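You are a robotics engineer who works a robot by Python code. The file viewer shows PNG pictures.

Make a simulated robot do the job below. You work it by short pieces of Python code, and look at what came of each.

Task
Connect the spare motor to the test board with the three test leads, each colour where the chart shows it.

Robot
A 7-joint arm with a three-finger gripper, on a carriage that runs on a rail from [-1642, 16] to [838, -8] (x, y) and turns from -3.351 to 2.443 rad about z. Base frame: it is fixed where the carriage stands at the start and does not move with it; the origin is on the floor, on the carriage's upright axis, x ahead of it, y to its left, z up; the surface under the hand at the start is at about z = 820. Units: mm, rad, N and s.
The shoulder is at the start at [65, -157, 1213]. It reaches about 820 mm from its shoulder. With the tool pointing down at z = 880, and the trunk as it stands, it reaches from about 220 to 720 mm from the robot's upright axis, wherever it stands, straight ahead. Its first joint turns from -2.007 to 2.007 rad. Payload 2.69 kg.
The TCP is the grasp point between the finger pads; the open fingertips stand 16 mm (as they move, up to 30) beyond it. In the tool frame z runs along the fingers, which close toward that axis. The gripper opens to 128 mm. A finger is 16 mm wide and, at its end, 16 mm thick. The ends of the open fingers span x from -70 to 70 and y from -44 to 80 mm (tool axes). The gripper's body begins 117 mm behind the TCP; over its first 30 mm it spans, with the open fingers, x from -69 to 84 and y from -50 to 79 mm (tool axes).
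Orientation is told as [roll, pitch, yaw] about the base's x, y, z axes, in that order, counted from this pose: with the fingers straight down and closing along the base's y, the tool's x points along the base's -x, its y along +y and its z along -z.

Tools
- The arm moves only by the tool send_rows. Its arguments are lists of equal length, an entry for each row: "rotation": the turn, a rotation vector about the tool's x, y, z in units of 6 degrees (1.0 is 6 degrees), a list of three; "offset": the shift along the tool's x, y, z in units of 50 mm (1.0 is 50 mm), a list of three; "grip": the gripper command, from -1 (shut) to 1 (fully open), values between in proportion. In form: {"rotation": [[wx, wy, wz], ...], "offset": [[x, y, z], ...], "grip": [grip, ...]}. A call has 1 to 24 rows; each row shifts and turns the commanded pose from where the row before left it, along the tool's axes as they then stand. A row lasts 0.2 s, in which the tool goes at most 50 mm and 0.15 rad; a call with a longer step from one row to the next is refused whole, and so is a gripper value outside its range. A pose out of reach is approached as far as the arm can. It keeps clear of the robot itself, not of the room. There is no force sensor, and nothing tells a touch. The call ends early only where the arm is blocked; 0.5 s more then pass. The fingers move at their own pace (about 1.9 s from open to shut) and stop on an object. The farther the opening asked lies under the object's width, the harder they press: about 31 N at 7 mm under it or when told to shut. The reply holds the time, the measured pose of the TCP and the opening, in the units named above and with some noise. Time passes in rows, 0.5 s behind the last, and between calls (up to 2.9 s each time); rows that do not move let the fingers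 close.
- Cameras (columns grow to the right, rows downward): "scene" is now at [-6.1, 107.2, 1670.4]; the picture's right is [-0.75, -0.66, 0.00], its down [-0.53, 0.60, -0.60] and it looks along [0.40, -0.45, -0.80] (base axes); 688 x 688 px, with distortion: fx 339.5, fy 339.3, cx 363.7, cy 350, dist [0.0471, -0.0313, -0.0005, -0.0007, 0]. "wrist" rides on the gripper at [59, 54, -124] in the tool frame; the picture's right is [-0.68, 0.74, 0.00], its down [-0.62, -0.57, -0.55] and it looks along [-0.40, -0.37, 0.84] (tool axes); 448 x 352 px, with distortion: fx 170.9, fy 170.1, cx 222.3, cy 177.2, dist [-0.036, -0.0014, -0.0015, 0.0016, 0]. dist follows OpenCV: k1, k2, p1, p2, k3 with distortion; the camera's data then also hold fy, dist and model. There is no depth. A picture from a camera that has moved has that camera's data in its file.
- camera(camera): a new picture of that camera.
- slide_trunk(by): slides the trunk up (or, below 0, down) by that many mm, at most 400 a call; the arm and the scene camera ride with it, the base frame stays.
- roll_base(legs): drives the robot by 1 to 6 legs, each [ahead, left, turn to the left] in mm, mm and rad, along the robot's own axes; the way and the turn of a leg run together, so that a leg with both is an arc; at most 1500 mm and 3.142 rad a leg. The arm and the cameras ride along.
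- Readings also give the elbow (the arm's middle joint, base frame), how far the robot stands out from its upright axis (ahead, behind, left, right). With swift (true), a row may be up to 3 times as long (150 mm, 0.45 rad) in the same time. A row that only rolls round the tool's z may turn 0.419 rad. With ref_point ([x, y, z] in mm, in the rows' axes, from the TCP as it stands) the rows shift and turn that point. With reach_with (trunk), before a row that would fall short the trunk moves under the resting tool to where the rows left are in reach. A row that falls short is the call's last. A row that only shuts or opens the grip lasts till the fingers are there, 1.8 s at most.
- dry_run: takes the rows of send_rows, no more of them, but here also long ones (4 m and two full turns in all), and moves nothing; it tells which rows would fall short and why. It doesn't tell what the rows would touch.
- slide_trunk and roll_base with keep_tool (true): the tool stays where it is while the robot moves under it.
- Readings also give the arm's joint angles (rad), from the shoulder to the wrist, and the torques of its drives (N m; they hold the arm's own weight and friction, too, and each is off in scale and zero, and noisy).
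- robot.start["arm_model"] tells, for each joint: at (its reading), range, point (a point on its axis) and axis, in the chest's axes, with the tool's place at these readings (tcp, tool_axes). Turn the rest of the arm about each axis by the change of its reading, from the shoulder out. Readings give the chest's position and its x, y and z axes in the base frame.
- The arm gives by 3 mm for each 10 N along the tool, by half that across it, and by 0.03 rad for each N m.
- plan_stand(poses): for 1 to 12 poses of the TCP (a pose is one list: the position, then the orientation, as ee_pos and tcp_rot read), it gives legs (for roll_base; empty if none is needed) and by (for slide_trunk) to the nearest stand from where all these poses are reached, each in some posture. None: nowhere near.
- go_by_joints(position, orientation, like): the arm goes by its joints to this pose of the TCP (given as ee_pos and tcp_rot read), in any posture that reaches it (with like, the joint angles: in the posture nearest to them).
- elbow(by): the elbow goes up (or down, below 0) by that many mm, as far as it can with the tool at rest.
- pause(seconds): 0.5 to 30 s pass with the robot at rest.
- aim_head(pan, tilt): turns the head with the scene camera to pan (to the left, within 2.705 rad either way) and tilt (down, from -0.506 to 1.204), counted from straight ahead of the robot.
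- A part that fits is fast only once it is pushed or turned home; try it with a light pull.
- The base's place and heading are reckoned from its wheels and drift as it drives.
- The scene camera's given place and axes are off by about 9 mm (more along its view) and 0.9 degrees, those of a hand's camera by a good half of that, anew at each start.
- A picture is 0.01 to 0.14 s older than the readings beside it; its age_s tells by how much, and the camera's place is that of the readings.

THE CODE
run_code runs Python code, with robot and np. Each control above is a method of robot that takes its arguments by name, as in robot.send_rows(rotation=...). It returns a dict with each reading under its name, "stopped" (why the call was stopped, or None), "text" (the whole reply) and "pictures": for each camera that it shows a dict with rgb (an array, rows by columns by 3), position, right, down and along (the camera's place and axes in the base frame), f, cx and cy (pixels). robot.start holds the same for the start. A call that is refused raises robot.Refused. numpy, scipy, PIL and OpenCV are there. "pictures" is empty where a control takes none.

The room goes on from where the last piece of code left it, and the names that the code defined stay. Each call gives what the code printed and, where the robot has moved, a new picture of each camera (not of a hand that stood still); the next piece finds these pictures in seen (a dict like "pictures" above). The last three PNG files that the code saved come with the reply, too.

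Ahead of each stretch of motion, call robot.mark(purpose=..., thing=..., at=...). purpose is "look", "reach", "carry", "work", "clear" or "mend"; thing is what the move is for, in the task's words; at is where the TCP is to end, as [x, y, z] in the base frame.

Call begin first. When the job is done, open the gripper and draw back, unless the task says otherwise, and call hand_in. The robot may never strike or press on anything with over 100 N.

Request:
begin()

```text
The code runs in /workdir/runs/start0.
clock: 0.0
ee_pos: [73.3, -398.3, 1129.5]
tcp_rot: [0.0, 0.001, 0.0]
gripper_width: 127.9
joint angles: [1.541, -0.005, -0.007, 2.218, -0.295, 1.089, -1.829]
joint torques: [0.27, -0.18, -5.66, -5.04, -0.05, 0.02, 0.07]
elbow: [67.6, -190.8, 1518.2]
trunk travel left (down, up): [-850.0, 140.0]
robot x, y, heading: [4.0, -2.0, -0.004]
stands out: [1049.0, 1853.0, 234.0, 449.0]
chest position: [1.3, -0.4, 1233.1]
chest axes: [[1.0, 0.0, 0.0], [0.0, 1.0, 0.0], [0.0, 0.0, 1.0]]
head pan, tilt: [-0.852, 0.925]
at 0 s; pictures: scene, wrist
```

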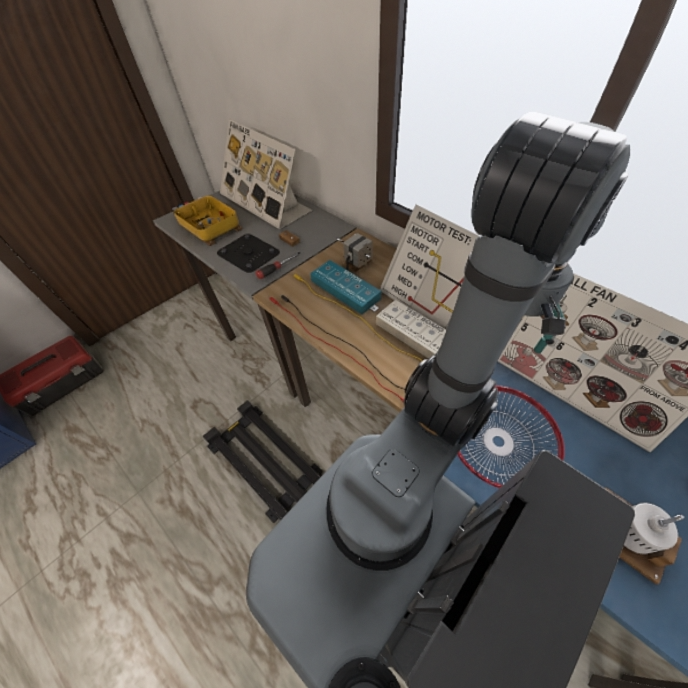

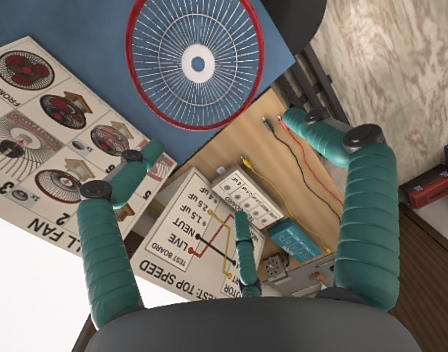

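```python
import cv2, json
from PIL import Image
print({k:v for k,v in robot.start.items() if k not in('pictures',)})
for c,p in robot.start['pictures'].items():
    print(c,{k:(v if k!='rgb' else v.shape) for k,v in p.items()})
def crop(p,box,s,name):
    im=Image.fromarray(p['rgb']).crop(box); im=im.resize((im.width*s,im.height*s),Image.BICUBIC); im.save(name)
S0=robot.start['pictures']
crop(S0['scene'],(240,190,500,420),4,'a.png')
crop(S0['wrist'],(130,90,350,310),5,'b.png')
```

```text
{'stopped': None, 'text': 'clock: 0.0\nee_pos: [73.3, -398.3, 1129.5]\ntcp_rot: [0.0, 0.001, 0.0]\ngripper_width: 127.9\njoint angles: [1.541, -0.005, -0.007, 2.218, -0.295, 1.089, -1.829]\njoint torques: [0.27, -0.18, -5.66, -5.04, -0.05, 0.02, 0.07]\nelbow: [67.6, -190.8, 1518.2]\ntrunk travel left (down, up): [-850.0, 140.0]\nrobot x, y, heading: [4.0, -2.0, -0.004]\nstands out: [1049.0, 1853.0, 234.0, 449.0]\nchest position: [1.3, -0.4, 1233.1]\nchest axes: [[1.0, 0.0, 0.0], [0.0, 1.0, 0.0], [0.0, 0.0, 1.0]]\nhead pan, tilt: [-0.852, 0.925]', 'clock': 0.0, 'ee_pos': [73.3, -398.3, 1129.5], 'tcp_rot': [0.0, 0.001, 0.0], 'gripper_width': 127.9, 'joint angles': [1.541, -0.005, -0.007, 2.218, -0.295, 1.089, -1.829], 'joint torques': [0.27, -0.18, -5.66, -5.04, -0.05, 0.02, 0.07], 'elbow': [67.6, -190.8, 1518.2], 'trunk travel left (down, up)': [-850.0, 140.0], 'robot x, y, heading': [4.0, -2.0, -0.004], 'stands out': [1049.0, 1853.0, 234.0, 449.0], 'chest position': [1.3, -0.4, 1233.1], 'chest axes': [[1.0, 0.0, 0.0], [0.0, 1.0, 0.0], [0.0, 0.0, 1.0]], 'head pan, tilt': [-0.852, 0.925], 'arm_model': {'at': [1.54078, -0.00506, -0.00628, 2.21744, -0.29409, 1.08909, -1.82963], 'range': [[-1.95477, 1.95477], [-2.35619, 2.35619], [-0.31416, 2.70526], [0.03491, 2.56563], [-2.86234, 2.86234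], [-2.86234, 2.86234], [-3.00197, 3.00197]], 'point': [[60.0, 0.0, -100.0], [64.7, -156.9, -20.0], [64.7, -156.9, 0.0], [65.9, -190.2, 287.4], [68.7, -271.0, 271.0], [73.2, -398.0, 176.3], [73.2, -398.0, 106.3]], 'axis': [[0.0, 0.0, -1.0], [0.0, 0.0, -1.0], [0.9994, 0.0351, 0.0], [0.9994, 0.0351, 0.0], [0.0281, -0.8014, -0.5975], [0.837, -0.2218, -0.5002], [0.0, 0.0, -1.0]], 'slides': [False, False, False, False, False, False, False], 'tcp': [73.2, -398.0, -103.7], 'tool_axes': [[-1.0, 0.0003, 0.0], [0.0003, 1.0, 0.0], [0.0, 0.0, -1.0]]}}
scene {'position': array([  -6.1,  107.2, 1670.4]), 'right': array([-0.7529, -0.6581,  0.    ]), 'down': array([-0.5256,  0.6013, -0.6018]), 'along': array([ 0.396 , -0.4531, -0.7987]), 'f': 339.5, 'cx': 363.7, 'cy': 350.0, 'fy': 339.3, 'dist': array([ 0.0471, -0.0313, -0.0005, -0.0007,  0.    ]), 'model': 'radial', 'age_s': 0.027, 'rgb': (688, 688, 3)}
wrist {'position': array([  14.5, -342.8, 1254.1]), 'right': array([6.762e-01, 7.367e-01, 6.000e-04]), 'down': array([ 0.6157, -0.5656,  0.5487]), 'along': array([ 0.4045, -0.3707, -0.836 ]), 'f': 170.9, 'cx': 222.3, 'cy': 177.2, 'fy': 170.1, 'dist': array([-0.036 , -0.0014, -0.0015,  0.0016,  0.    ]), 'model': 'radial', 'age_s': 0.029, 'rgb': (352, 448, 3)}
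at 0 s; pictures: a.png, b.png
```

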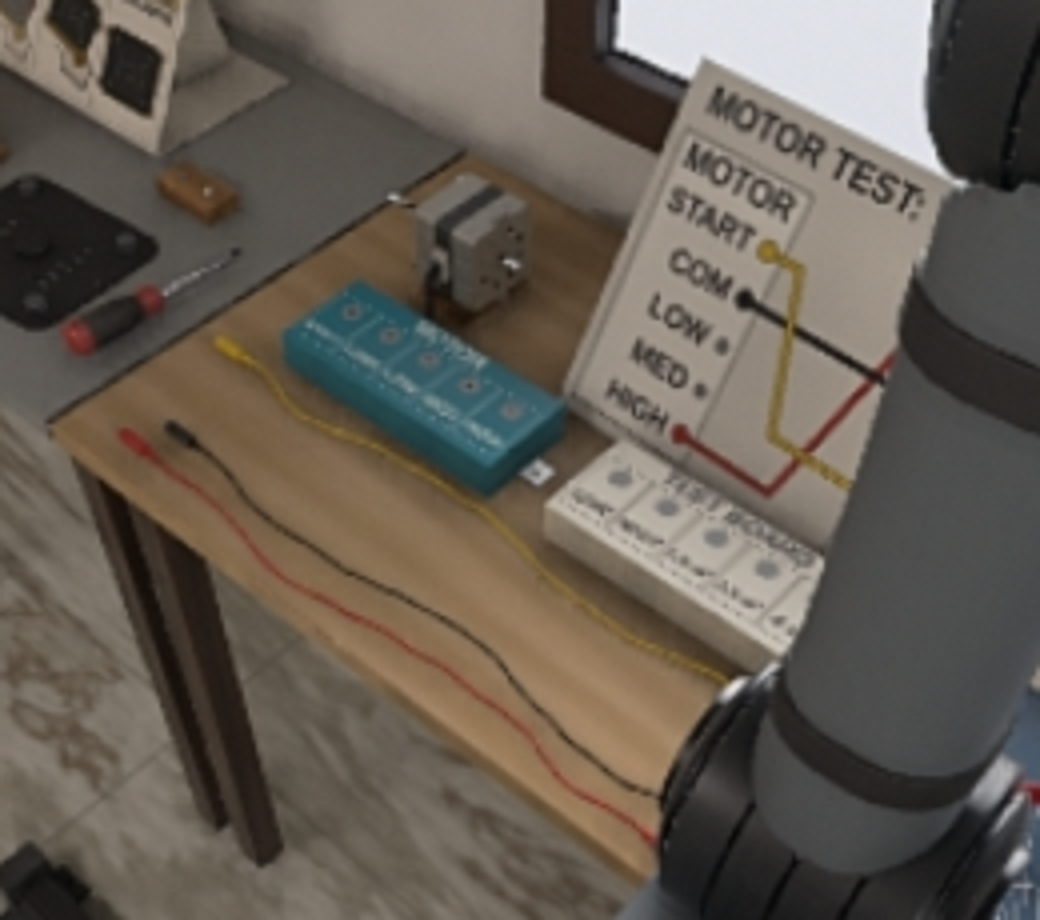

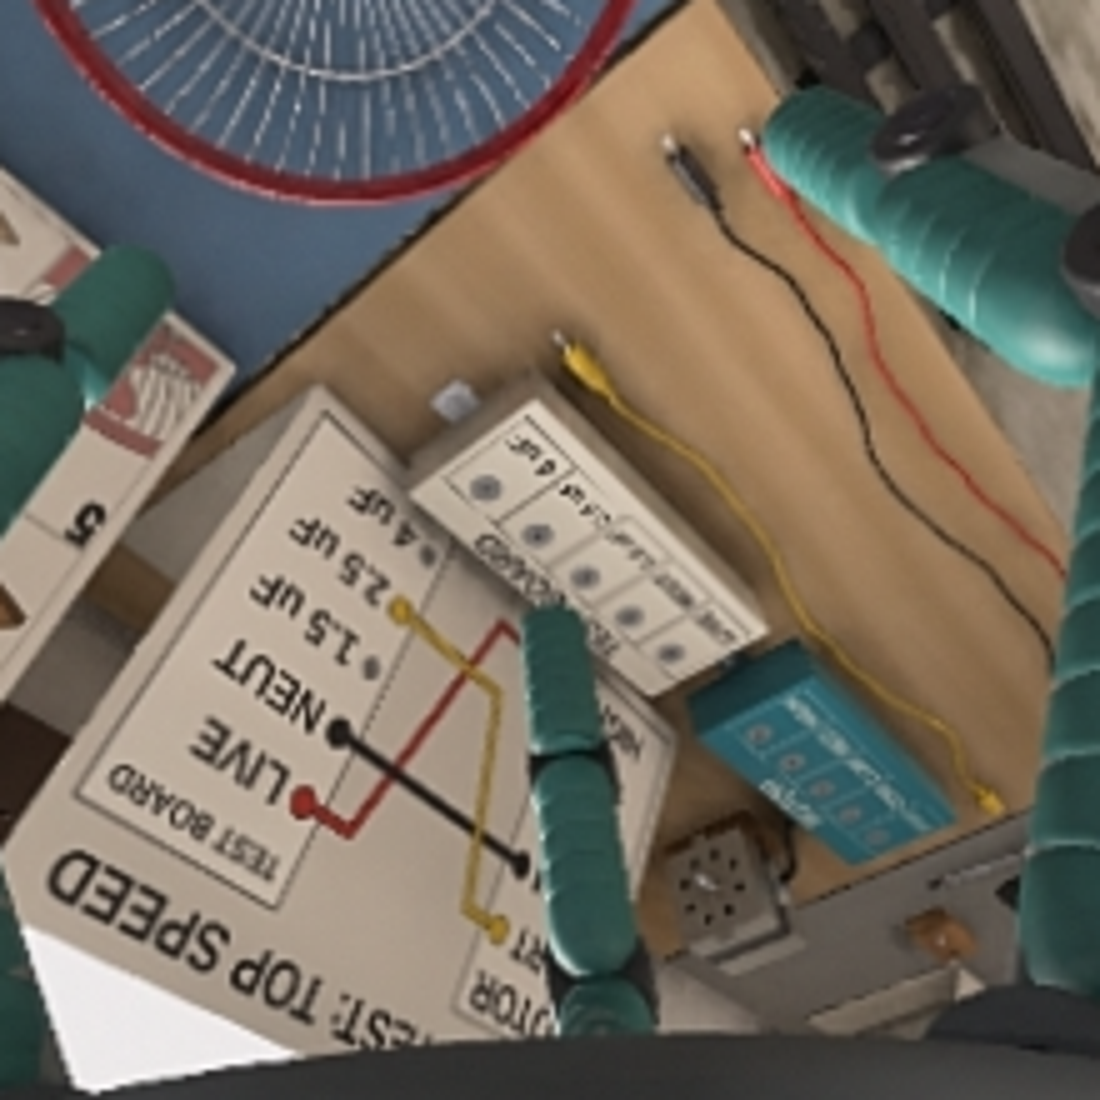

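```python
from scipy.spatial.transform import Rotation as Rot
from scipy.optimize import least_squares
np.set_printoptions(precision=3,suppress=True,linewidth=150)
def KD(p): return np.array([[p['f'],0,p['cx']],[0,p.get('fy',p['f']),p['cy']],[0,0,1.]]),np.array(p['dist'],float)
def Rc(p):
    M=np.array([p['right'],p['down'],p['along']]).T
    u,s,vt=np.linalg.svd(M); return u@vt
def ray(p,uv):
    K,D=KD(p)
    n=cv2.undistortPointsIter(np.array([[uv]],float),K,D,None,None,(3,100,1e-9))[0,0]
    d=Rc(p)@np.array([n[0],n[1],1]); return np.array(p['position'],float),d/np.linalg.norm(d)
def onz(p,uv,z):
    o,d=ray(p,uv); return o+d*(z-o[2])/d[2]
def proj(p,X):
    K,D=KD(p); X=np.atleast_2d(np.array(X,float))
    Y=(X-p['position'])@Rc(p)
    return cv2.projectPoints(Y,np.zeros(3),np.zeros(3),K,D)[0][:,0].squeeze()
def tri(obs):
    A=np.zeros((3,3));b=np.zeros(3)
    for p,uv in obs:
        o,d=ray(p,uv);M=np.eye(3)-np.outer(d,d);A+=M;b+=M@o
    X=np.linalg.solve(A,b)
    return X,[round(float(np.linalg.norm(np.cross(X-ray(p,uv)[0],ray(p,uv)[1]))),1) for p,uv in obs]
sc=lambda x,y:(240+(x+.5)/4-.5,190+(y+.5)/4-.5)
wr=lambda x,y:(130+(x+.5)/5-.5,90+(y+.5)/5-.5)
for n,a,b in [('LIVE',(621,477),(671,652)),('NEUT',(667,507),(629,616)),('1.5',(716,537),(585,577)),('2.5',(766,568),(538,535)),('HIGH',(512,411),(757,734)),('MED',(470,385),(792,762)),('LOW',(429,359),(822,788)),('COM',(390,335),(851,813)),('START',(352,311),(878,836)),('yplug',(228,346),(990,800)),('boardcorner',(545,507),(769,635))]:
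    print(n,tri([(S0['scene'],sc(*a)),(S0['wrist'],wr(*b))]))
for n,a in [('ytip',(215,340)),('rtip',(120,432)),('rback',(152,455)),('ktip',(165,425)),('kback',(197,445)),('corner',(50,430)),('cornerback',(467,152))]:
    print(n,onz(S0['scene'],sc(*a),824))
for n,a in [('ytip',(556,333)),('yback',(610,395)),('rtip',(744,132)),('rback',(785,195)),('ktip',(668,140)),('kback',(715,203)),('corner',(715,0)),('4',(485,488))]:
    print(n,onz(S0['wrist'],wr(*a),824))
def ortho(p,z,x0,x1,y0,y1,s,name=None):
    # top view: picture right = -x, up = -y  (as seen by someone facing -y)
    xs=np.arange(x1,x0,-1/s); ys=np.arange(y0,y1,1/s)
    X,Y=np.meshgrid(xs,ys); P=np.stack([X.ravel(),Y.ravel(),np.full(X.size,z)],1)
    uv=proj(p,P).reshape(X.shape+(2,)).astype(np.float32)
    im=cv2.remap(p['rgb'],uv[...,0],uv[...,1],cv2.INTER_CUBIC)
    if name: Image.fromarray(im).save(name)
    return im
ortho(S0['scene'],820,-100,800,-750,-200,1.2,'a.png');ortho(S0['wrist'],820,-100,800,-750,-200,1.2,'b.png');
```

```text
LIVE (array([ 419.812, -532.047,  870.653]), [5.8, 5.8])
NEUT (array([ 372.512, -530.978,  871.488]), [4.6, 4.6])
1.5 (array([ 323.23 , -527.853,  876.152]), [3.9, 3.9])
2.5 (array([ 275.081, -524.439,  880.912]), [3.0, 3.0])
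HIGH (array([ 542.898, -539.807,  861.65 ]), [5.2, 5.2])
MED (array([ 590.091, -538.702,  862.333]), [6.0, 6.0])
LOW (array([ 640.57 , -540.672,  859.807]), [6.9, 6.9])
COM (array([ 688.398, -540.9  ,  859.448]), [7.1, 7.1])
START (array([ 737.001, -541.557,  858.663]), [7.8, 7.8])
yplug (array([ 821.292, -460.54 ,  822.293]), [7.6, 7.6])
boardcorner (array([ 451.047, -474.864,  865.508]), [1.8, 1.8])
ytip [ 842.625 -465.516  824.   ]
rtip [ 813.978 -329.044  824.   ]
rback [ 771.353 -329.079  824.   ]
ktip [ 791.251 -360.788  824.   ]
kback [ 751.468 -362.844  824.   ]
corner [ 861.567 -290.265  824.   ]
cornerback [ 865.831 -843.249  824.   ]
ytip [ 205.693 -448.042  824.   ]
yback [ 258.209 -450.259  824.   ]
rtip [ 182.89  -310.745  824.   ]
rback [ 223.844 -312.35   824.   ]
ktip [ 160.956 -340.622  824.   ]
kback [ 203.238 -341.214  824.   ]
corner [ 123.9   -288.284  824.   ]
4 [ 259.455 -549.04   824.   ]
at 0 s; pictures: a.png, b.png
```

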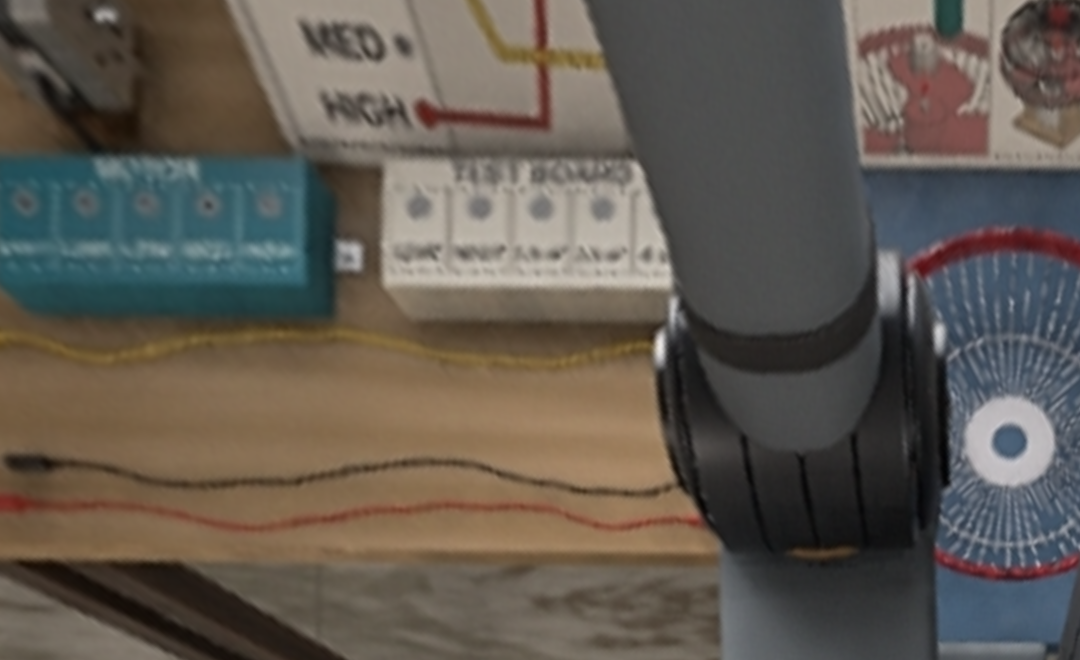

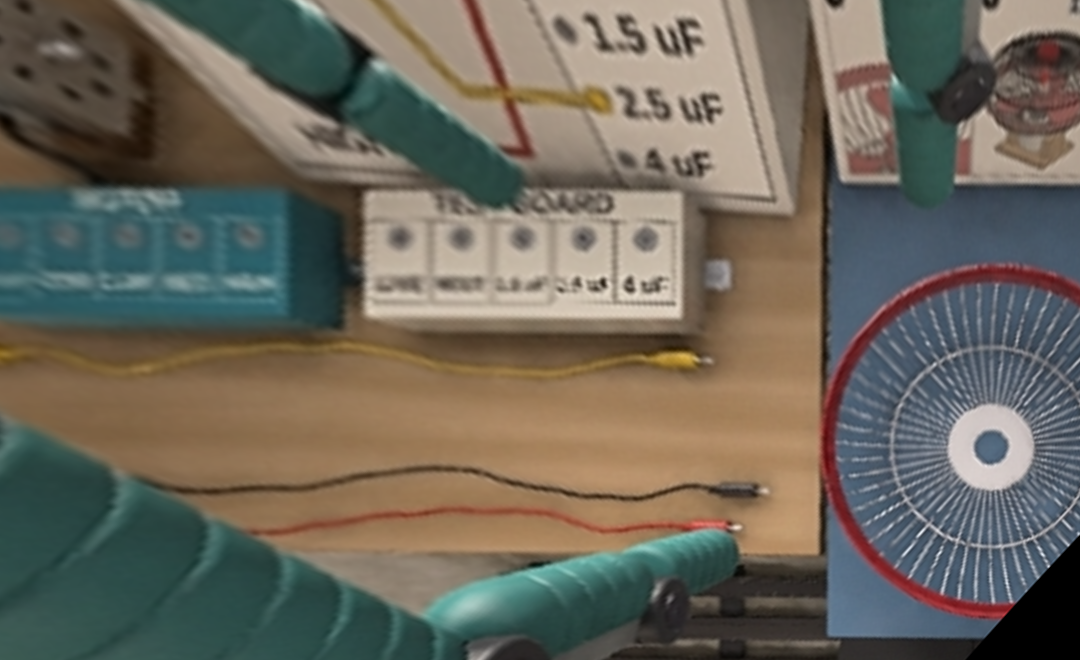

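```python
R0=np.diag([-1.,1,-1])
def Rt(rpy): return Rot.from_euler('xyz',rpy).as_matrix()@R0
def rpy_of(R): return Rot.from_matrix(R@R0.T).as_euler('xyz')
def pose(r): return np.array(r['ee_pos'],float),Rt(r['tcp_rot'])
P,R=pose(robot.start)
w=S0['wrist']
print(R.T@(w['position']-P), R.T@Rc(w))
im=cv2.resize(w['rgb'],None,fx=3,fy=3,interpolation=cv2.INTER_CUBIC)
for a in (90,210,330):
    e=np.array([np.cos(np.radians(a)),np.sin(np.radians(a)),0])
    for z in (16,8,0,-10,-20,-30,-40,-60,-80):
        u=proj(w,P+R@(72*e+[0,0,z])); cv2.circle(im,tuple(int(v) for v in (u+.5)*3),3,(255,255,0) if z else (255,0,0),-1)
u=proj(w,P); cv2.circle(im,tuple(int(v) for v in (u+.5)*3),3,(255,0,255),-1)
Image.fromarray(im).save('a.png')
crop(S0['scene'],(500,240,620,380),7,'b.png')
crop(S0['wrist'],(230,105,300,180),14,'c.png')
```

```text
[  58.925   55.5   -124.541] [[-0.676 -0.615 -0.405]
 [ 0.737 -0.566 -0.371]
 [-0.001 -0.549  0.836]]
at 0 s; pictures: a.png, b.png, c.png
```

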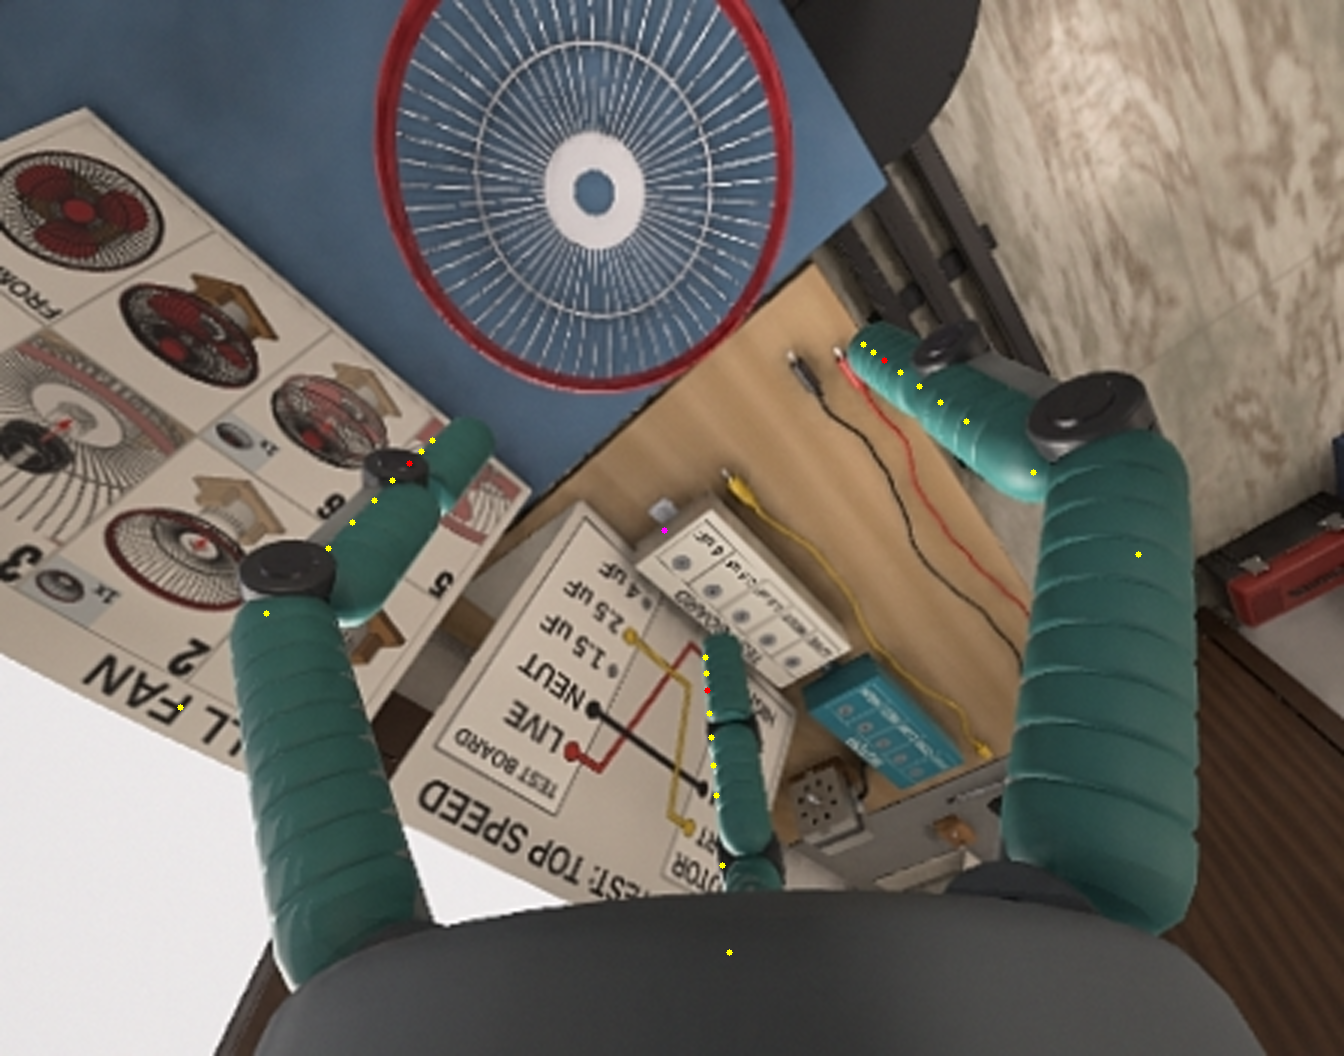

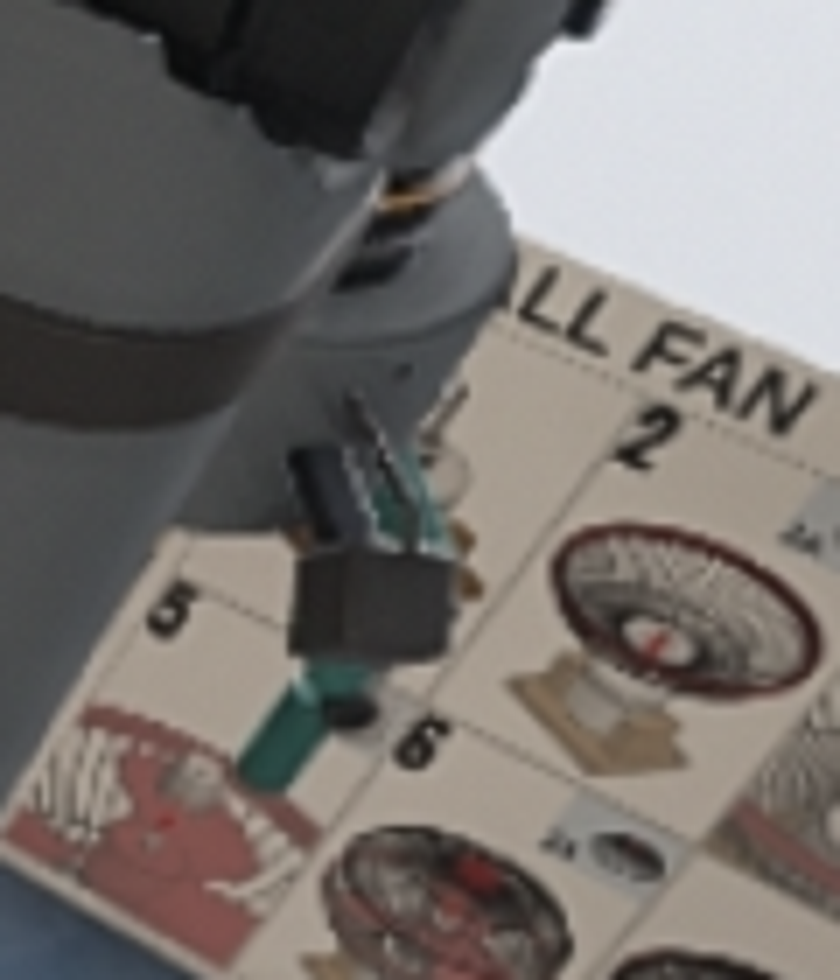

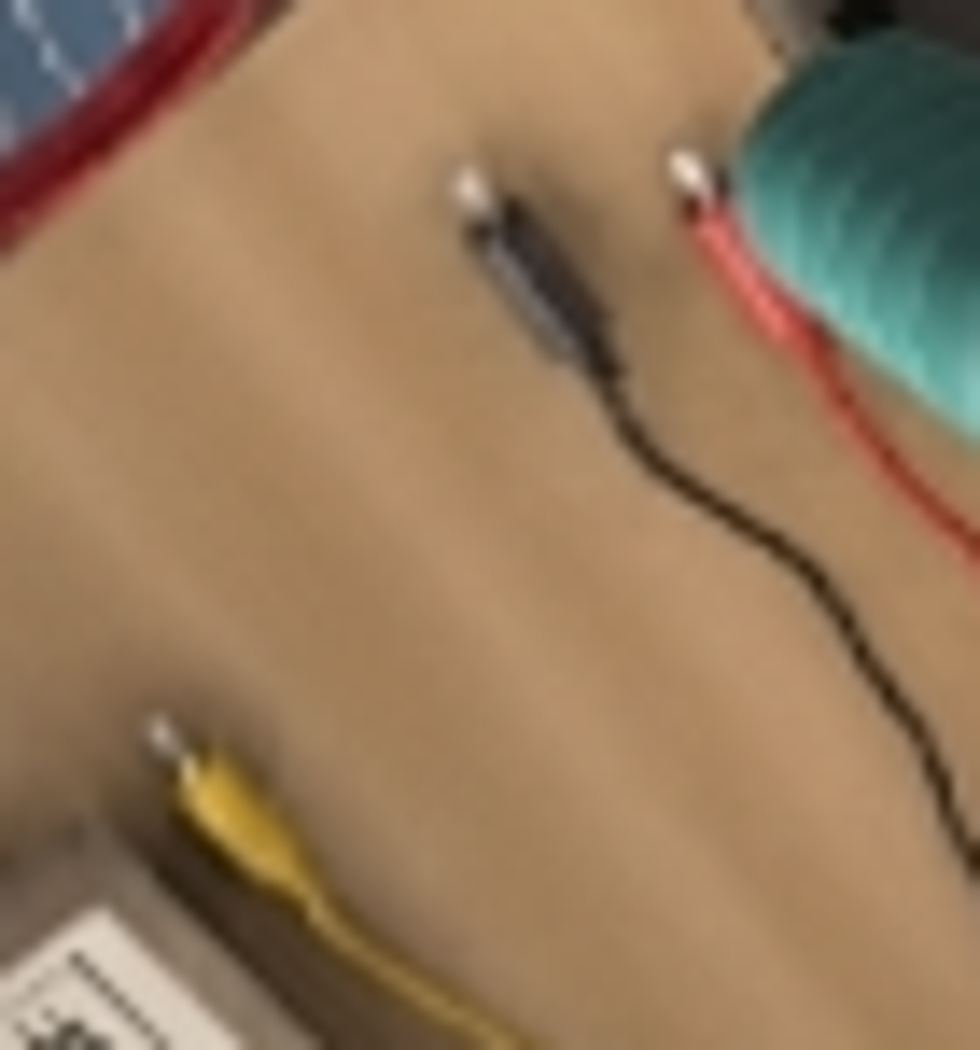

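```python
AM=robot.start['arm_model']
q0=np.array(AM['at']);PT=np.array(AM['point']);AX=np.array(AM['axis']);AX/=np.linalg.norm(AX,axis=1)[:,None];RG=np.array(AM['range'])
def fk(q,chest=np.array([1.3,-.4,1233.1]),hd=0.):
    Rm=Rot.from_euler('z',hd).as_matrix();t=np.array(chest,float);pts=[]
    for i in range(7):
        pts.append(Rm@PT[i]+t)
        Ri=Rot.from_rotvec(AX[i]*(q[i]-q0[i])).as_matrix()
        t=t+Rm@(PT[i]-Ri@PT[i]);Rm=Rm@Ri
    return Rm@np.array(AM['tcp'])+t,Rm@np.array(AM['tool_axes']).T,np.array(pts)
def ik(Pd,Rd,qi,chest,hd):
    def f(q):
        p,r,_=fk(q,chest,hd)
        return np.r_[p-Pd,300*Rot.from_matrix(r@Rd.T).as_rotvec(),0.5*(q-qi)]
    s=least_squares(f,np.clip(qi,RG[:,0]+1e-3,RG[:,1]-1e-3),bounds=(RG[:,0],RG[:,1]))
    return s.x,np.linalg.norm(s.fun[:6])
# fingertips in tool frame
P,R=pose(robot.start)
for n,uv in [('L',(472,432)),('F',(722,642)),('R',(872,338))]:
    o,d=ray(w,((uv[0]+.5)/3-.5,(uv[1]+.5)/3-.5)); o=R.T@(o-P); d=R.T@d
    print(n,[ (o+d*(z-o[2])/d[2]) for z in (8,12,16,24)])
# chart
for n,a,b in [('y start',(768,250),(497,929)),('k com',(745,298),(519,861))]:
    print(n,tri([(S0['scene'],sc(*a)),(S0['wrist'],wr(*b))]))
print(onz(S0['scene'],sc(565,392),820),onz(w,wr(322,385),820))
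print(tri([(S0['scene'],sc(512,262)),(S0['wrist'],wr(705,882))]))
print(tri([(S0['scene'],sc(768,492)),(S0['wrist'],wr(503,625))]))
for uv in [(545,452),(632,508)]: print([onz(S0['scene'],uv,z) for z in (1300,1400,1500)])
```

```text
L [array([ 55.721, -20.561,   8.   ]), array([ 55.624, -22.856,  12.   ]), array([ 55.527, -25.152,  16.   ]), array([ 55.334, -29.743,  24.   ])]
F [array([-53.603, -21.064,   8.   ]), array([-56.999, -23.375,  12.   ]), array([-60.395, -25.686,  16.   ]), array([-67.187, -30.307,  24.   ])]
R [array([ 3.15 , 73.509,  8.   ]), array([ 1.467, 74.053, 12.   ]), array([-0.216, 74.596, 16.   ]), array([-3.583, 75.683, 24.   ])]
y start (array([ 415.783, -690.187,  999.511]), [8.6, 8.6])
k com (array([ 416.323, -670.14 ,  964.37 ]), [8.9, 8.9])
[ 555.398 -630.075  820.   ] [ 141.169 -571.049  820.   ]
(array([ 653.592, -665.291,  883.531]), [7.8, 7.8])
(array([ 318.36 , -589.448,  879.497]), [4.7, 4.7])
[array([ -65.851, -128.413, 1300.   ]), array([ -49.719,  -64.803, 1400.   ]), array([ -33.588,   -1.192, 1500.   ])]
[array([-154.692, -130.445, 1300.   ]), array([-114.575,  -66.286, 1400.   ]), array([ -74.459,   -2.127, 1500.   ])]
at 0 s; pictures: none, as the robot has not moved
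```

```python
def frame(n,up,alpha,third):
    """n: pin direction; up: unit vector normal to n, on the side of the third finger; alpha: angle pin-tool z; third: angle of the third finger in tool frame"""
    n=np.array(n,float);n/=np.linalg.norm(n);up=np.array(up,float);up-=n*(up@n);up/=np.linalg.norm(up);a=np.radians(alpha)
    z=np.cos(a)*n-np.sin(a)*up; y3=np.sin(a)*n+np.cos(a)*up; x3=np.cross(y3,z)
    return np.array([x3,y3,z]).T@Rot.from_euler('z',90-third,degrees=True).as_matrix()
def tcp_for(pt,Rm,third,local=(0,-8,22)):
    return np.array(pt,float)-Rm@Rot.from_euler('z',third-90,degrees=True).as_matrix()@np.array(local,float)
def azi(d): return np.array([np.cos(np.radians(d)),np.sin(np.radians(d)),0])
al=35
jobs=[('yN',(238,-450,828),(-1,0,0),330),('yF',(815,-462,828),(1,0,0),90),('kN',(195,-341,828),(-1,0,0),330),('kF',(765,-360,828),(1,0,0),90),('rN',(215,-312,828),(-1,0,0),330),('rF',(785,-329,828),(1,0,0),90)]
socks=[(275,-526,890),(737,-541,890),(372,-531,890),(688,-541,890),(420,-532,890),(543,-540,890)]
poses=[]
for (nm,pt,n,th),s in zip(jobs,socks):
    Rg=frame(n,(0,0,1),al,th);poses.append((nm,tcp_for(pt,Rg,th),Rg))
    Ri=frame((0,0,-1),azi(130 if nm[1]=='N' else 50),al,th);poses.append((nm+'i',tcp_for(s,Ri,th),Ri))
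print(robot.plan_stand(poses=[list(p)+list(rpy_of(r)) for _,p,r in poses])['text'])
for X,hd,dz in [(420,0,0),(420,0,-100),(500,-1.57,0),(400,-0.8,0)]:
    print(X,hd,dz);q=q0.copy()
    if hd: q[0]=0
    for nm,p,r in poses:
        q,e=ik(p,r,q,(X,0,1233+dz),hd); print('  ',nm,q.round(2),round(e,1),fk(q,(X,0,1233+dz),hd)[2][[2,3,5]].round(0).tolist())
```

```text
legs: [[450.0, -4.3, 0.0]]
by: 0.0
420 0 0
   yN [ 1.95 -0.58  1.42  1.79 -1.72  1.11  0.29] 0.0 [[421.0, -146.0, 1233.0], [477.0, -429.0, 1243.0], [481.0, -450.0, 1008.0]]
   yNi [ 1.95  0.44  1.03  1.86 -1.68 -0.75  1.15] 0.0 [[421.0, -146.0, 1233.0], [227.0, -326.0, 1350.0], [159.0, -388.0, 1133.0]]
   yF [ 1.27  0.16  1.42  1.76 -1.09 -1.13  1.83] 0.0 [[527.0, -150.0, 1233.0], [568.0, -436.0, 1242.0], [572.0, -462.0, 1008.0]]
   yFi [ 0.83 -0.01  1.09  1.66 -1.36  0.78  0.71] 0.0 [[586.0, -116.0, 1233.0], [770.0, -314.0, 1335.0], [853.0, -403.0, 1133.0]]
   kN [ 1.76 -0.12  1.49  2.24 -2.36  1.31  0.83] 0.0 [[450.0, -154.0, 1233.0], [431.0, -443.0, 1220.0], [438.0, -341.0, 1008.0]]
   kNi [ 1.75  0.5   0.98  2.09 -1.3  -0.7   0.82] 0.0 [[452.0, -154.0, 1233.0], [288.0, -354.0, 1363.0], [256.0, -393.0, 1133.0]]
   kF [ 1.19  0.45  1.45  2.16 -1.   -1.18  1.32] 0.0 [[538.0, -146.0, 1233.0], [517.0, -435.0, 1231.0], [522.0, -360.0, 1008.0]]
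   kFi [ 0.79  0.16  1.04  1.83 -1.6   0.69  0.91] 0.0 [[591.0, -111.0, 1233.0], [747.0, -326.0, 1348.0], [804.0, -403.0, 1133.0]]
   rN [ 1.66 -0.04  1.55  2.33 -2.43  1.38  0.96] 0.0 [[466.0, -156.0, 1233.0], [451.0, -444.0, 1203.0], [458.0, -312.0, 1008.0]]
   rNi [ 1.47  0.78  0.98  2.11 -1.27 -0.7   0.79] 0.0 [[496.0, -156.0, 1233.0], [334.0, -357.0, 1364.0], [304.0, -394.0, 1133.0]]
   rF [ 0.97  0.73  1.47  2.2  -1.01 -1.16  1.24] 0.0 [[568.0, -130.0, 1233.0], [531.0, -417.0, 1226.0], [542.0, -329.0, 1008.0]]
   rFi [ 0.3   1.19  1.03  1.86 -2.15  0.54  1.03] 0.0 [[630.0, -47.0, 1233.0], [651.0, -311.0, 1350.0], [659.0, -402.0, 1133.0]]
420 0 -100
   yN [ 1.95 -0.58  1.07  2.04 -1.67  1.13  0.18] 0.0 [[421.0, -146.0, 1133.0], [473.0, -409.0, 1240.0], [481.0, -450.0, 1008.0]]
   yNi [ 1.95  0.44  0.73  1.93 -1.9  -0.86  1.51] 0.0 [[421.0, -146.0, 1133.0], [261.0, -294.0, 1323.0], [159.0, -388.0, 1133.0]]
   yF [ 1.24  0.19  1.07  2.02 -1.17 -1.12  1.94] 0.0 [[530.0, -149.0, 1133.0], [566.0, -416.0, 1239.0], [572.0, -462.0, 1008.0]]
   yFi [ 0.81  0.03  0.81  1.74 -1.2   0.89  0.4 ] 0.0 [[589.0, -113.0, 1133.0], [745.0, -285.0, 1306.0], [853.0, -403.0, 1133.0]]
   kN [ 1.73 -0.06  1.12  2.55 -2.34  1.29  0.76] 0.0 [[456.0, -155.0, 1133.0], [430.0, -427.0, 1227.0], [438.0, -341.0, 1008.0]]
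   kNi [ 1.95  0.2   0.62  2.22 -1.54 -0.69  1.22] 0.0 [[421.0, -146.0, 1133.0], [313.0, -309.0, 1346.0], [256.0, -393.0, 1133.0]]
   kF [ 1.3   0.27  1.09  2.47 -0.97 -1.2   1.41] 0.0 [[522.0, -151.0, 1133.0], [522.0, -422.0, 1235.0], [522.0, -360.0, 1008.0]]
   kFi [ 0.84  0.08  0.74  1.91 -1.32  0.78  0.54] 0.0 [[585.0, -117.0, 1133.0], [718.0, -291.0, 1322.0], [804.0, -403.0, 1133.0]]
   rN [ 1.21  0.8   1.13  2.57 -2.68  1.49  0.61] 0.0 [[535.0, -147.0, 1133.0], [419.0, -395.0, 1225.0], [458.0, -312.0, 1008.0]]
   rNi [ 1.47  0.78  0.64  2.19 -1.65 -0.72  1.27] 0.0 [[496.0, -156.0, 1133.0], [371.0, -311.0, 1343.0], [304.0, -394.0, 1133.0]]
   rF [ 0.89  0.86  1.09  2.46 -1.15 -1.11  1.37] 0.0 [[579.0, -122.0, 1133.0], [532.0, -388.0, 1236.0], [542.0, -329.0, 1008.0]]
   rFi [ 0.63  0.77  0.65  2.14 -1.87  0.53  0.81] 0.0 [[607.0, -93.0, 1133.0], [640.0, -292.0, 1340.0], [659.0, -402.0, 1133.0]]
500 -1.57 0
   yN [ 0.84 -1.16  1.41  1.83 -1.61  1.09  0.35] 0.0 [[384.0, -165.0, 1233.0], [477.0, -439.0, 1243.0], [481.0, -450.0, 1008.0]]
   yNi [ 1.29 -0.7   1.01  1.93 -1.4  -0.68  1.04] 0.0 [[349.0, -104.0, 1233.0], [204.0, -322.0, 1355.0], [159.0, -388.0, 1133.0]]
   yF [ 0.59 -1.12  1.42  1.76 -0.7  -1.15  1.84] 0.0 [[413.0, -191.0, 1233.0], [559.0, -440.0, 1242.0], [572.0, -462.0, 1008.0]]
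   yFi [-0.17 -0.87  1.06  1.75 -1.23  0.85  0.85] 0.0 [[527.0, -215.0, 1233.0], [759.0, -349.0, 1342.0], [853.0, -403.0, 1133.0]]
   kN [ 0.8  -1.09  1.51  2.27 -2.06  1.09  1.02] 0.0 [[387.0, -169.0, 1233.0], [469.0, -446.0, 1216.0], [438.0, -341.0, 1008.0]]
   kNi [ 1.6  -1.34  1.02  1.9  -1.11 -0.59  1.04] 0.0 [[343.0, -56.0, 1233.0], [278.0, -311.0, 1353.0], [256.0, -393.0, 1133.0]]
   kF [ 1.28 -1.88  1.42  1.79 -0.62 -1.17  1.82] 0.0 [[350.0, -105.0, 1233.0], [511.0, -344.0, 1243.0], [522.0, -360.0, 1008.0]]
   kFi [ 0.26 -1.32  1.09  1.65 -1.17  0.9   0.76] 0.0 [[460.0, -212.0, 1233.0], [697.0, -344.0, 1334.0], [804.0, -403.0, 1133.0]]
   rN [ 1.04 -1.54  1.48  2.22 -1.78  0.94  0.97] 0.0 [[365.0, -139.0, 1233.0], [502.0, -394.0, 1224.0], [458.0, -312.0, 1008.0]]
   rNi [ 1.75 -1.63  1.04  1.82 -1.08 -0.53  1.13] 0.0 [[345.0, -33.0, 1233.0], [316.0, -297.0, 1347.0], [304.0, -394.0, 1133.0]]
   rF [ 1.51 -2.16  1.42  1.71 -0.62 -1.12  1.88] 0.0 [[343.0, -70.0, 1233.0], [519.0, -299.0, 1241.0], [542.0, -329.0, 1008.0]]
   rFi [ 0.91 -1.77  1.06  1.76 -1.37  0.79  0.84] 0.0 [[376.0, -156.0, 1233.0], [578.0, -332.0, 1343.0], [659.0, -402.0, 1133.0]]
400 -0.8 0
   yN [ 1.18 -0.78  1.41  1.91 -1.61  1.06  0.45] 0.0 [[379.0, -187.0, 1233.0], [483.0, -457.0, 1243.0], [481.0, -450.0, 1008.0]]
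   yNi [ 1.77 -0.48  0.98  2.13 -1.09 -0.7   0.76] 0.0 [[310.0, -128.0, 1233.0], [181.0, -351.0, 1365.0], [159.0, -388.0, 1133.0]]
   yF [ 0.96 -0.73  1.42  1.79 -0.67 -1.17  1.82] 0.0 [[412.0, -197.0, 1233.0], [562.0, -445.0, 1243.0], [572.0, -462.0, 1008.0]]
   yFi [ 0.28 -0.5   1.11  1.59 -1.19  0.9   0.69] 0.0 [[515.0, -182.0, 1233.0], [743.0, -332.0, 1329.0], [853.0, -403.0, 1133.0]]
   kN [ 1.21 -0.82  1.53  2.3  -2.01  1.03  1.12] 0.0 [[375.0, -185.0, 1233.0], [483.0, -453.0, 1210.0], [438.0, -341.0, 1008.0]]
   kNi [ 1.95 -1.05  0.97  2.16 -0.66 -0.7   0.71] 0.0 [[296.0, -102.0, 1233.0], [261.0, -357.0, 1366.0], [256.0, -393.0, 1133.0]]
   kF [ 1.52 -1.5   1.41  1.94 -0.37 -1.31  1.77] 0.0 [[335.0, -158.0, 1233.0], [532.0, -370.0, 1243.0], [522.0, -360.0, 1008.0]]
   kFi [ 0.67 -0.94  1.11  1.61 -1.17  0.92  0.71] 0.0 [[458.0, -199.0, 1233.0], [692.0, -338.0, 1330.0], [804.0, -403.0, 1133.0]]
   rN [ 1.45 -1.34  1.5   2.25 -1.65  0.83  1.06] 0.0 [[344.0, -166.0, 1233.0], [521.0, -394.0, 1220.0], [458.0, -312.0, 1008.0]]
   rNi [ 1.95 -1.21  0.97  2.17 -0.49 -0.71  0.71] 0.0 [[296.0, -102.0, 1233.0], [303.0, -359.0, 1366.0], [304.0, -394.0, 1133.0]]
   rF [ 1.61 -1.72  1.41  1.9  -0.27 -1.29  1.81] 0.0 [[325.0, -148.0, 1233.0], [547.0, -333.0, 1243.0], [542.0, -329.0, 1008.0]]
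   rFi [ 1.24 -1.39  1.04  1.83 -1.37  0.78  0.92] 0.0 [[370.0, -183.0, 1233.0], [582.0, -344.0, 1348.0], [659.0, -402.0, 1133.0]]
at 0 s; pictures: scene, wrist
```

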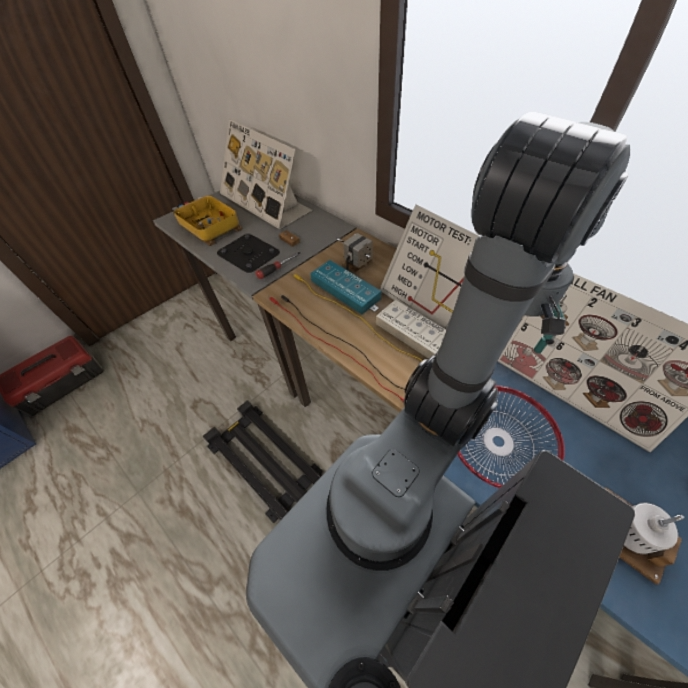

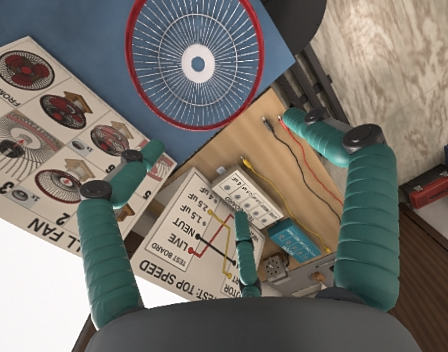

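```python
V={}
def snap(name,cam='wrist',n=8):
    ims=[];pos=[];Rs=[];Ps=[];rp=[]
    for i in range(n):
        r=robot.camera(camera=cam);p=r['pictures'][cam]
        ims.append(p['rgb'].astype(np.float32));pos.append(p['position']);Rs.append(Rc(p))
        if 'ee_pos' in r: Ps.append(r['ee_pos']);rp.append(Rt(r['tcp_rot']))
    p=dict(p);p['f32']=np.mean(ims,0);p['rgb']=np.clip(p['f32']+.5,0,255).astype(np.uint8)
    p['position']=np.mean(pos,0);M=Rot.from_matrix(Rs).mean().as_matrix();p['right'],p['down'],p['along']=M.T
    p['pos_sd']=np.std(pos,0)
    if Ps: p['P']=np.mean(Ps,0);p['R']=Rot.from_matrix(rp).mean().as_matrix();p['P_sd']=np.std(Ps,0)
    p['reply']={k:v for k,v in r.items() if k not in('pictures','text')}
    V[name]=p;return p
p=snap('w0');print(p['reply'],p['pos_sd'],p.get('P_sd'),p['position'])
p=snap('s0','scene');print(p['pos_sd'])
robot.mark(purpose='reach',thing='yellow test lead',at=[473,-402,1130])
r=robot.roll_base(legs=[[400,-4,0]]);print(r['text'])
r=robot.aim_head(pan=-1.35,tilt=0.95);print(r['text'])
p=snap('w1');q=snap('s1','scene');print(p['position'],q['position'])
crop(p,(0,0,448,352),3,'a.png')
```

```text
{'stopped': None, 'taken': ''} [0. 0. 0.] None [  14.5 -342.8 1254.1]
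[0. 0. 0.]
clock: 2.6
ee_pos: [459.9, -402.5, 1128.9]
tcp_rot: [0.0, -0.001, -0.006]
gripper_width: 127.9
joint angles: [1.541, -0.005, -0.007, 2.218, -0.295, 1.089, -1.829]
joint torques: [0.54, -0.41, -5.94, -4.72, 0.07, -0.03, 0.04]
elbow: [456.4, -190.6, 1518.7]
trunk travel left (down, up): [-850.0, 140.0]
robot x, y, heading: [391.9, -3.0, -0.005]
stands out: [657.0, 2244.0, 234.0, 449.0]
chest position: [389.3, -4.5, 1233.1]
chest axes: [[1.0, -0.0072, 0.0008], [0.0072, 1.0, -0.0002], [-0.0008, 0.0002, 1.0]]
head pan, tilt: [-0.852, 0.925]
clock: 3.9
ee_pos: [463.0, -401.8, 1129.9]
tcp_rot: [0.0, -0.001, -0.006]
gripper_width: 127.9
joint angles: [1.541, -0.005, -0.007, 2.218, -0.295, 1.089, -1.829]
joint torques: [0.0, -0.31, -5.46, -4.96, -0.05, 0.0, 0.02]
elbow: [459.2, -195.8, 1520.7]
trunk travel left (down, up): [-850.0, 140.0]
robot x, y, heading: [391.3, -2.6, -0.007]
stands out: [656.0, 2244.0, 220.0, 449.0]
chest position: [391.7, -1.9, 1232.0]
chest axes: [[1.0, -0.0072, 0.0], [0.0072, 1.0, 0.0], [0.0, 0.0, 1.0]]
head pan, tilt: [-1.349, 0.949]
[ 403.4 -346.3 1253.5] [ 350.2   87.3 1668.5]
at 4 s; pictures: scene, wrist, a.png
```

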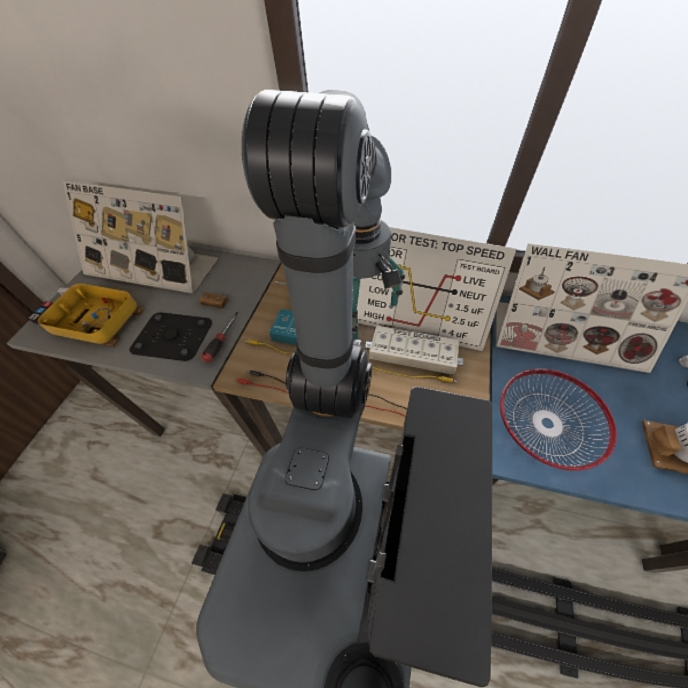

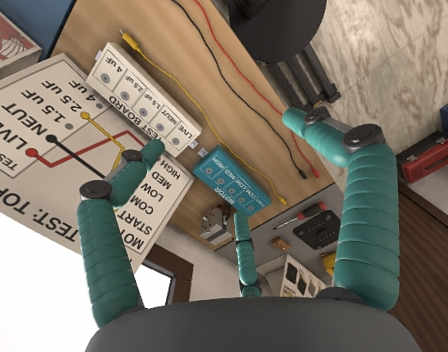

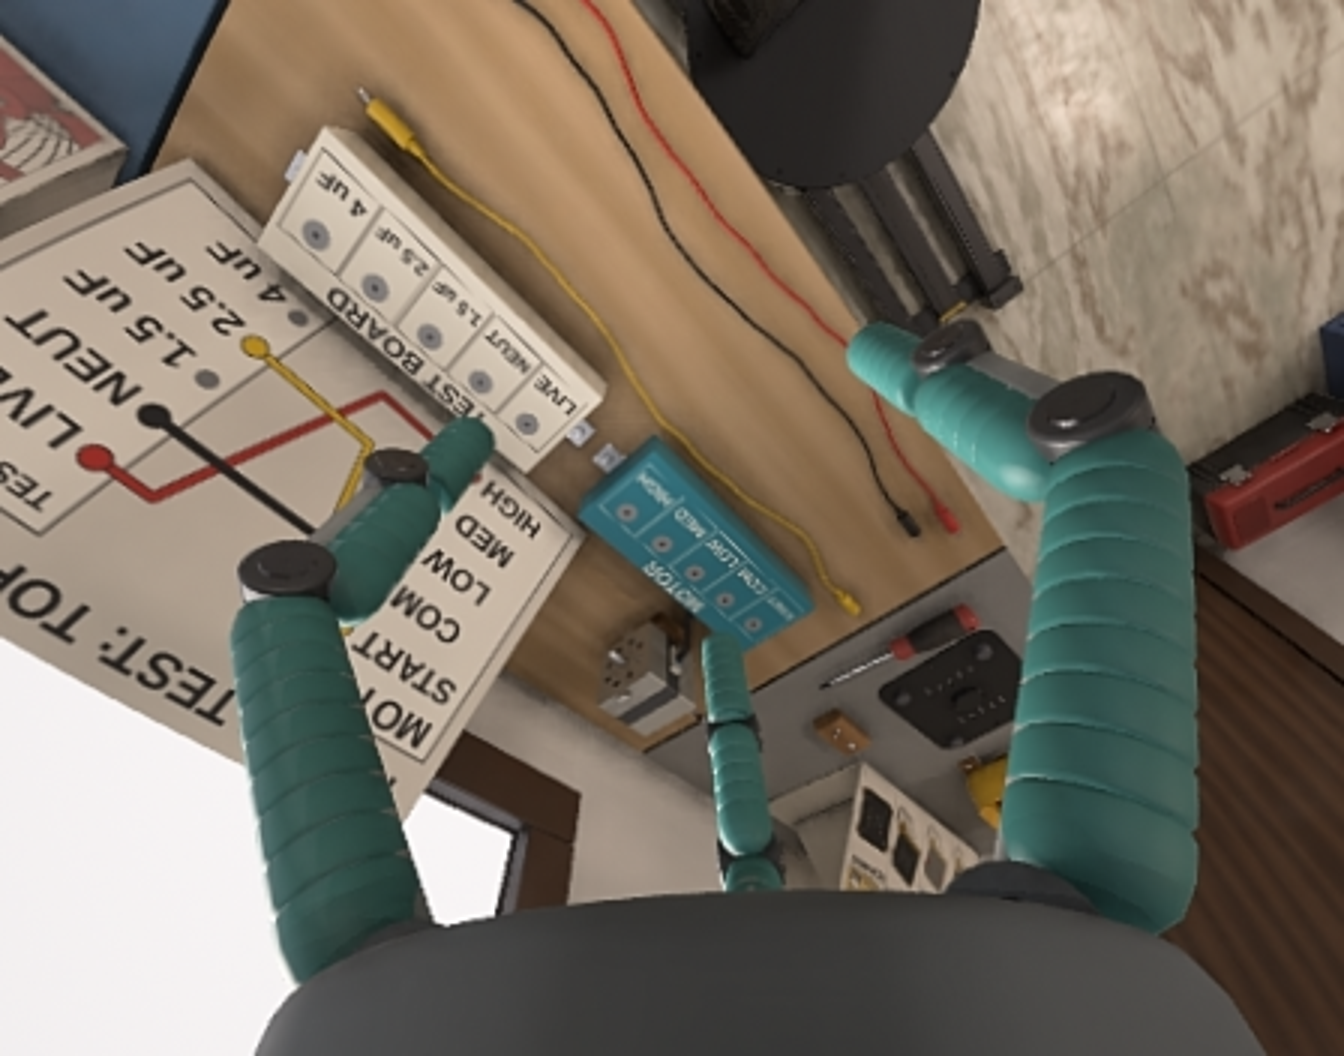

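```python
a=robot.camera(camera='wrist')['pictures']['wrist']['rgb'].astype(float);b=robot.camera(camera='wrist')['pictures']['wrist']['rgb'].astype(float);print('noise',np.std(a-b))
w1=V['w1'];w0=V['w0']
x3=lambda x,y:((x+.5)/3-.5,(y+.5)/3-.5)
L={'4':((315,235),(485,488)),'2.5':((374,288),(538,535)),'1.5':((429,337),(585,577)),'NEUT':((480,382),(629,616)),'LIVE':((527,424),(671,652)),'HIGH':((627,512),(757,734)),'MED':((661,544),(792,762)),'LOW':((694,573),(822,788)),'COM':((725,599),(851,813)),'START':((753,624),(878,836)),'ytip':((361,91),(556,333)),'cy':((255,347),(400,608)),'ck':((153,417),(338,734)),'cr':((94,458),(302,802)),'bc1':((331,147),(538,399)),'bc2':((258,243),(410,495)),'bc3':((601,403),(769,635)),'chartc':((190,160),(322,385))}
for k,(a,b) in L.items(): print(k,tri([(w1,x3(*a)),(w0,wr(*b))]))
ortho(w1,820,100,900,-720,-260,1.6,'a.png');ortho(w1,865,180,800,-600,-440,2.2,'b.png')
crop(w1,(105,15,165,75),16,'c.png')
```

```text
noise 4.545639576728817
4 (array([ 245.729, -537.995,  848.338]), [0.6, 0.6])
2.5 (array([ 294.041, -537.722,  849.431]), [0.7, 0.7])
1.5 (array([ 341.811, -538.42 ,  848.503]), [0.7, 0.7])
NEUT (array([ 389.767, -538.842,  847.756]), [0.6, 0.6])
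LIVE (array([ 438.097, -538.998,  847.29 ]), [1.1, 1.1])
HIGH (array([ 555.89 , -541.337,  846.69 ]), [0.7, 0.7])
MED (array([ 602.193, -540.368,  848.841]), [0.9, 0.9])
LOW (array([ 650.967, -541.07 ,  847.411]), [1.0, 1.0])
COM (array([ 698.588, -540.51 ,  847.414]), [0.7, 0.7])
START (array([ 746.735, -540.78 ,  846.975]), [1.2, 1.2])
ytip (array([ 210.864, -451.427,  812.49 ]), [0.6, 0.6])
cy (array([ 261.011, -621.818,  879.847]), [1.0, 1.0])
ck (array([ 258.833, -661.649,  952.182]), [0.6, 0.6])
cr (array([ 256.949, -681.772,  986.552]), [0.6, 0.6])
bc1 (array([ 224.661, -482.105,  839.707]), [4.1, 4.1])
bc2 (array([ 218.77 , -572.877,  849.34 ]), [0.2, 0.2])
bc3 (array([ 467.878, -480.087,  848.895]), [1.1, 1.1])
chartc (array([ 142.417, -574.303,  816.245]), [1.1, 1.1])
at 4 s; pictures: a.png, b.png, c.png
```

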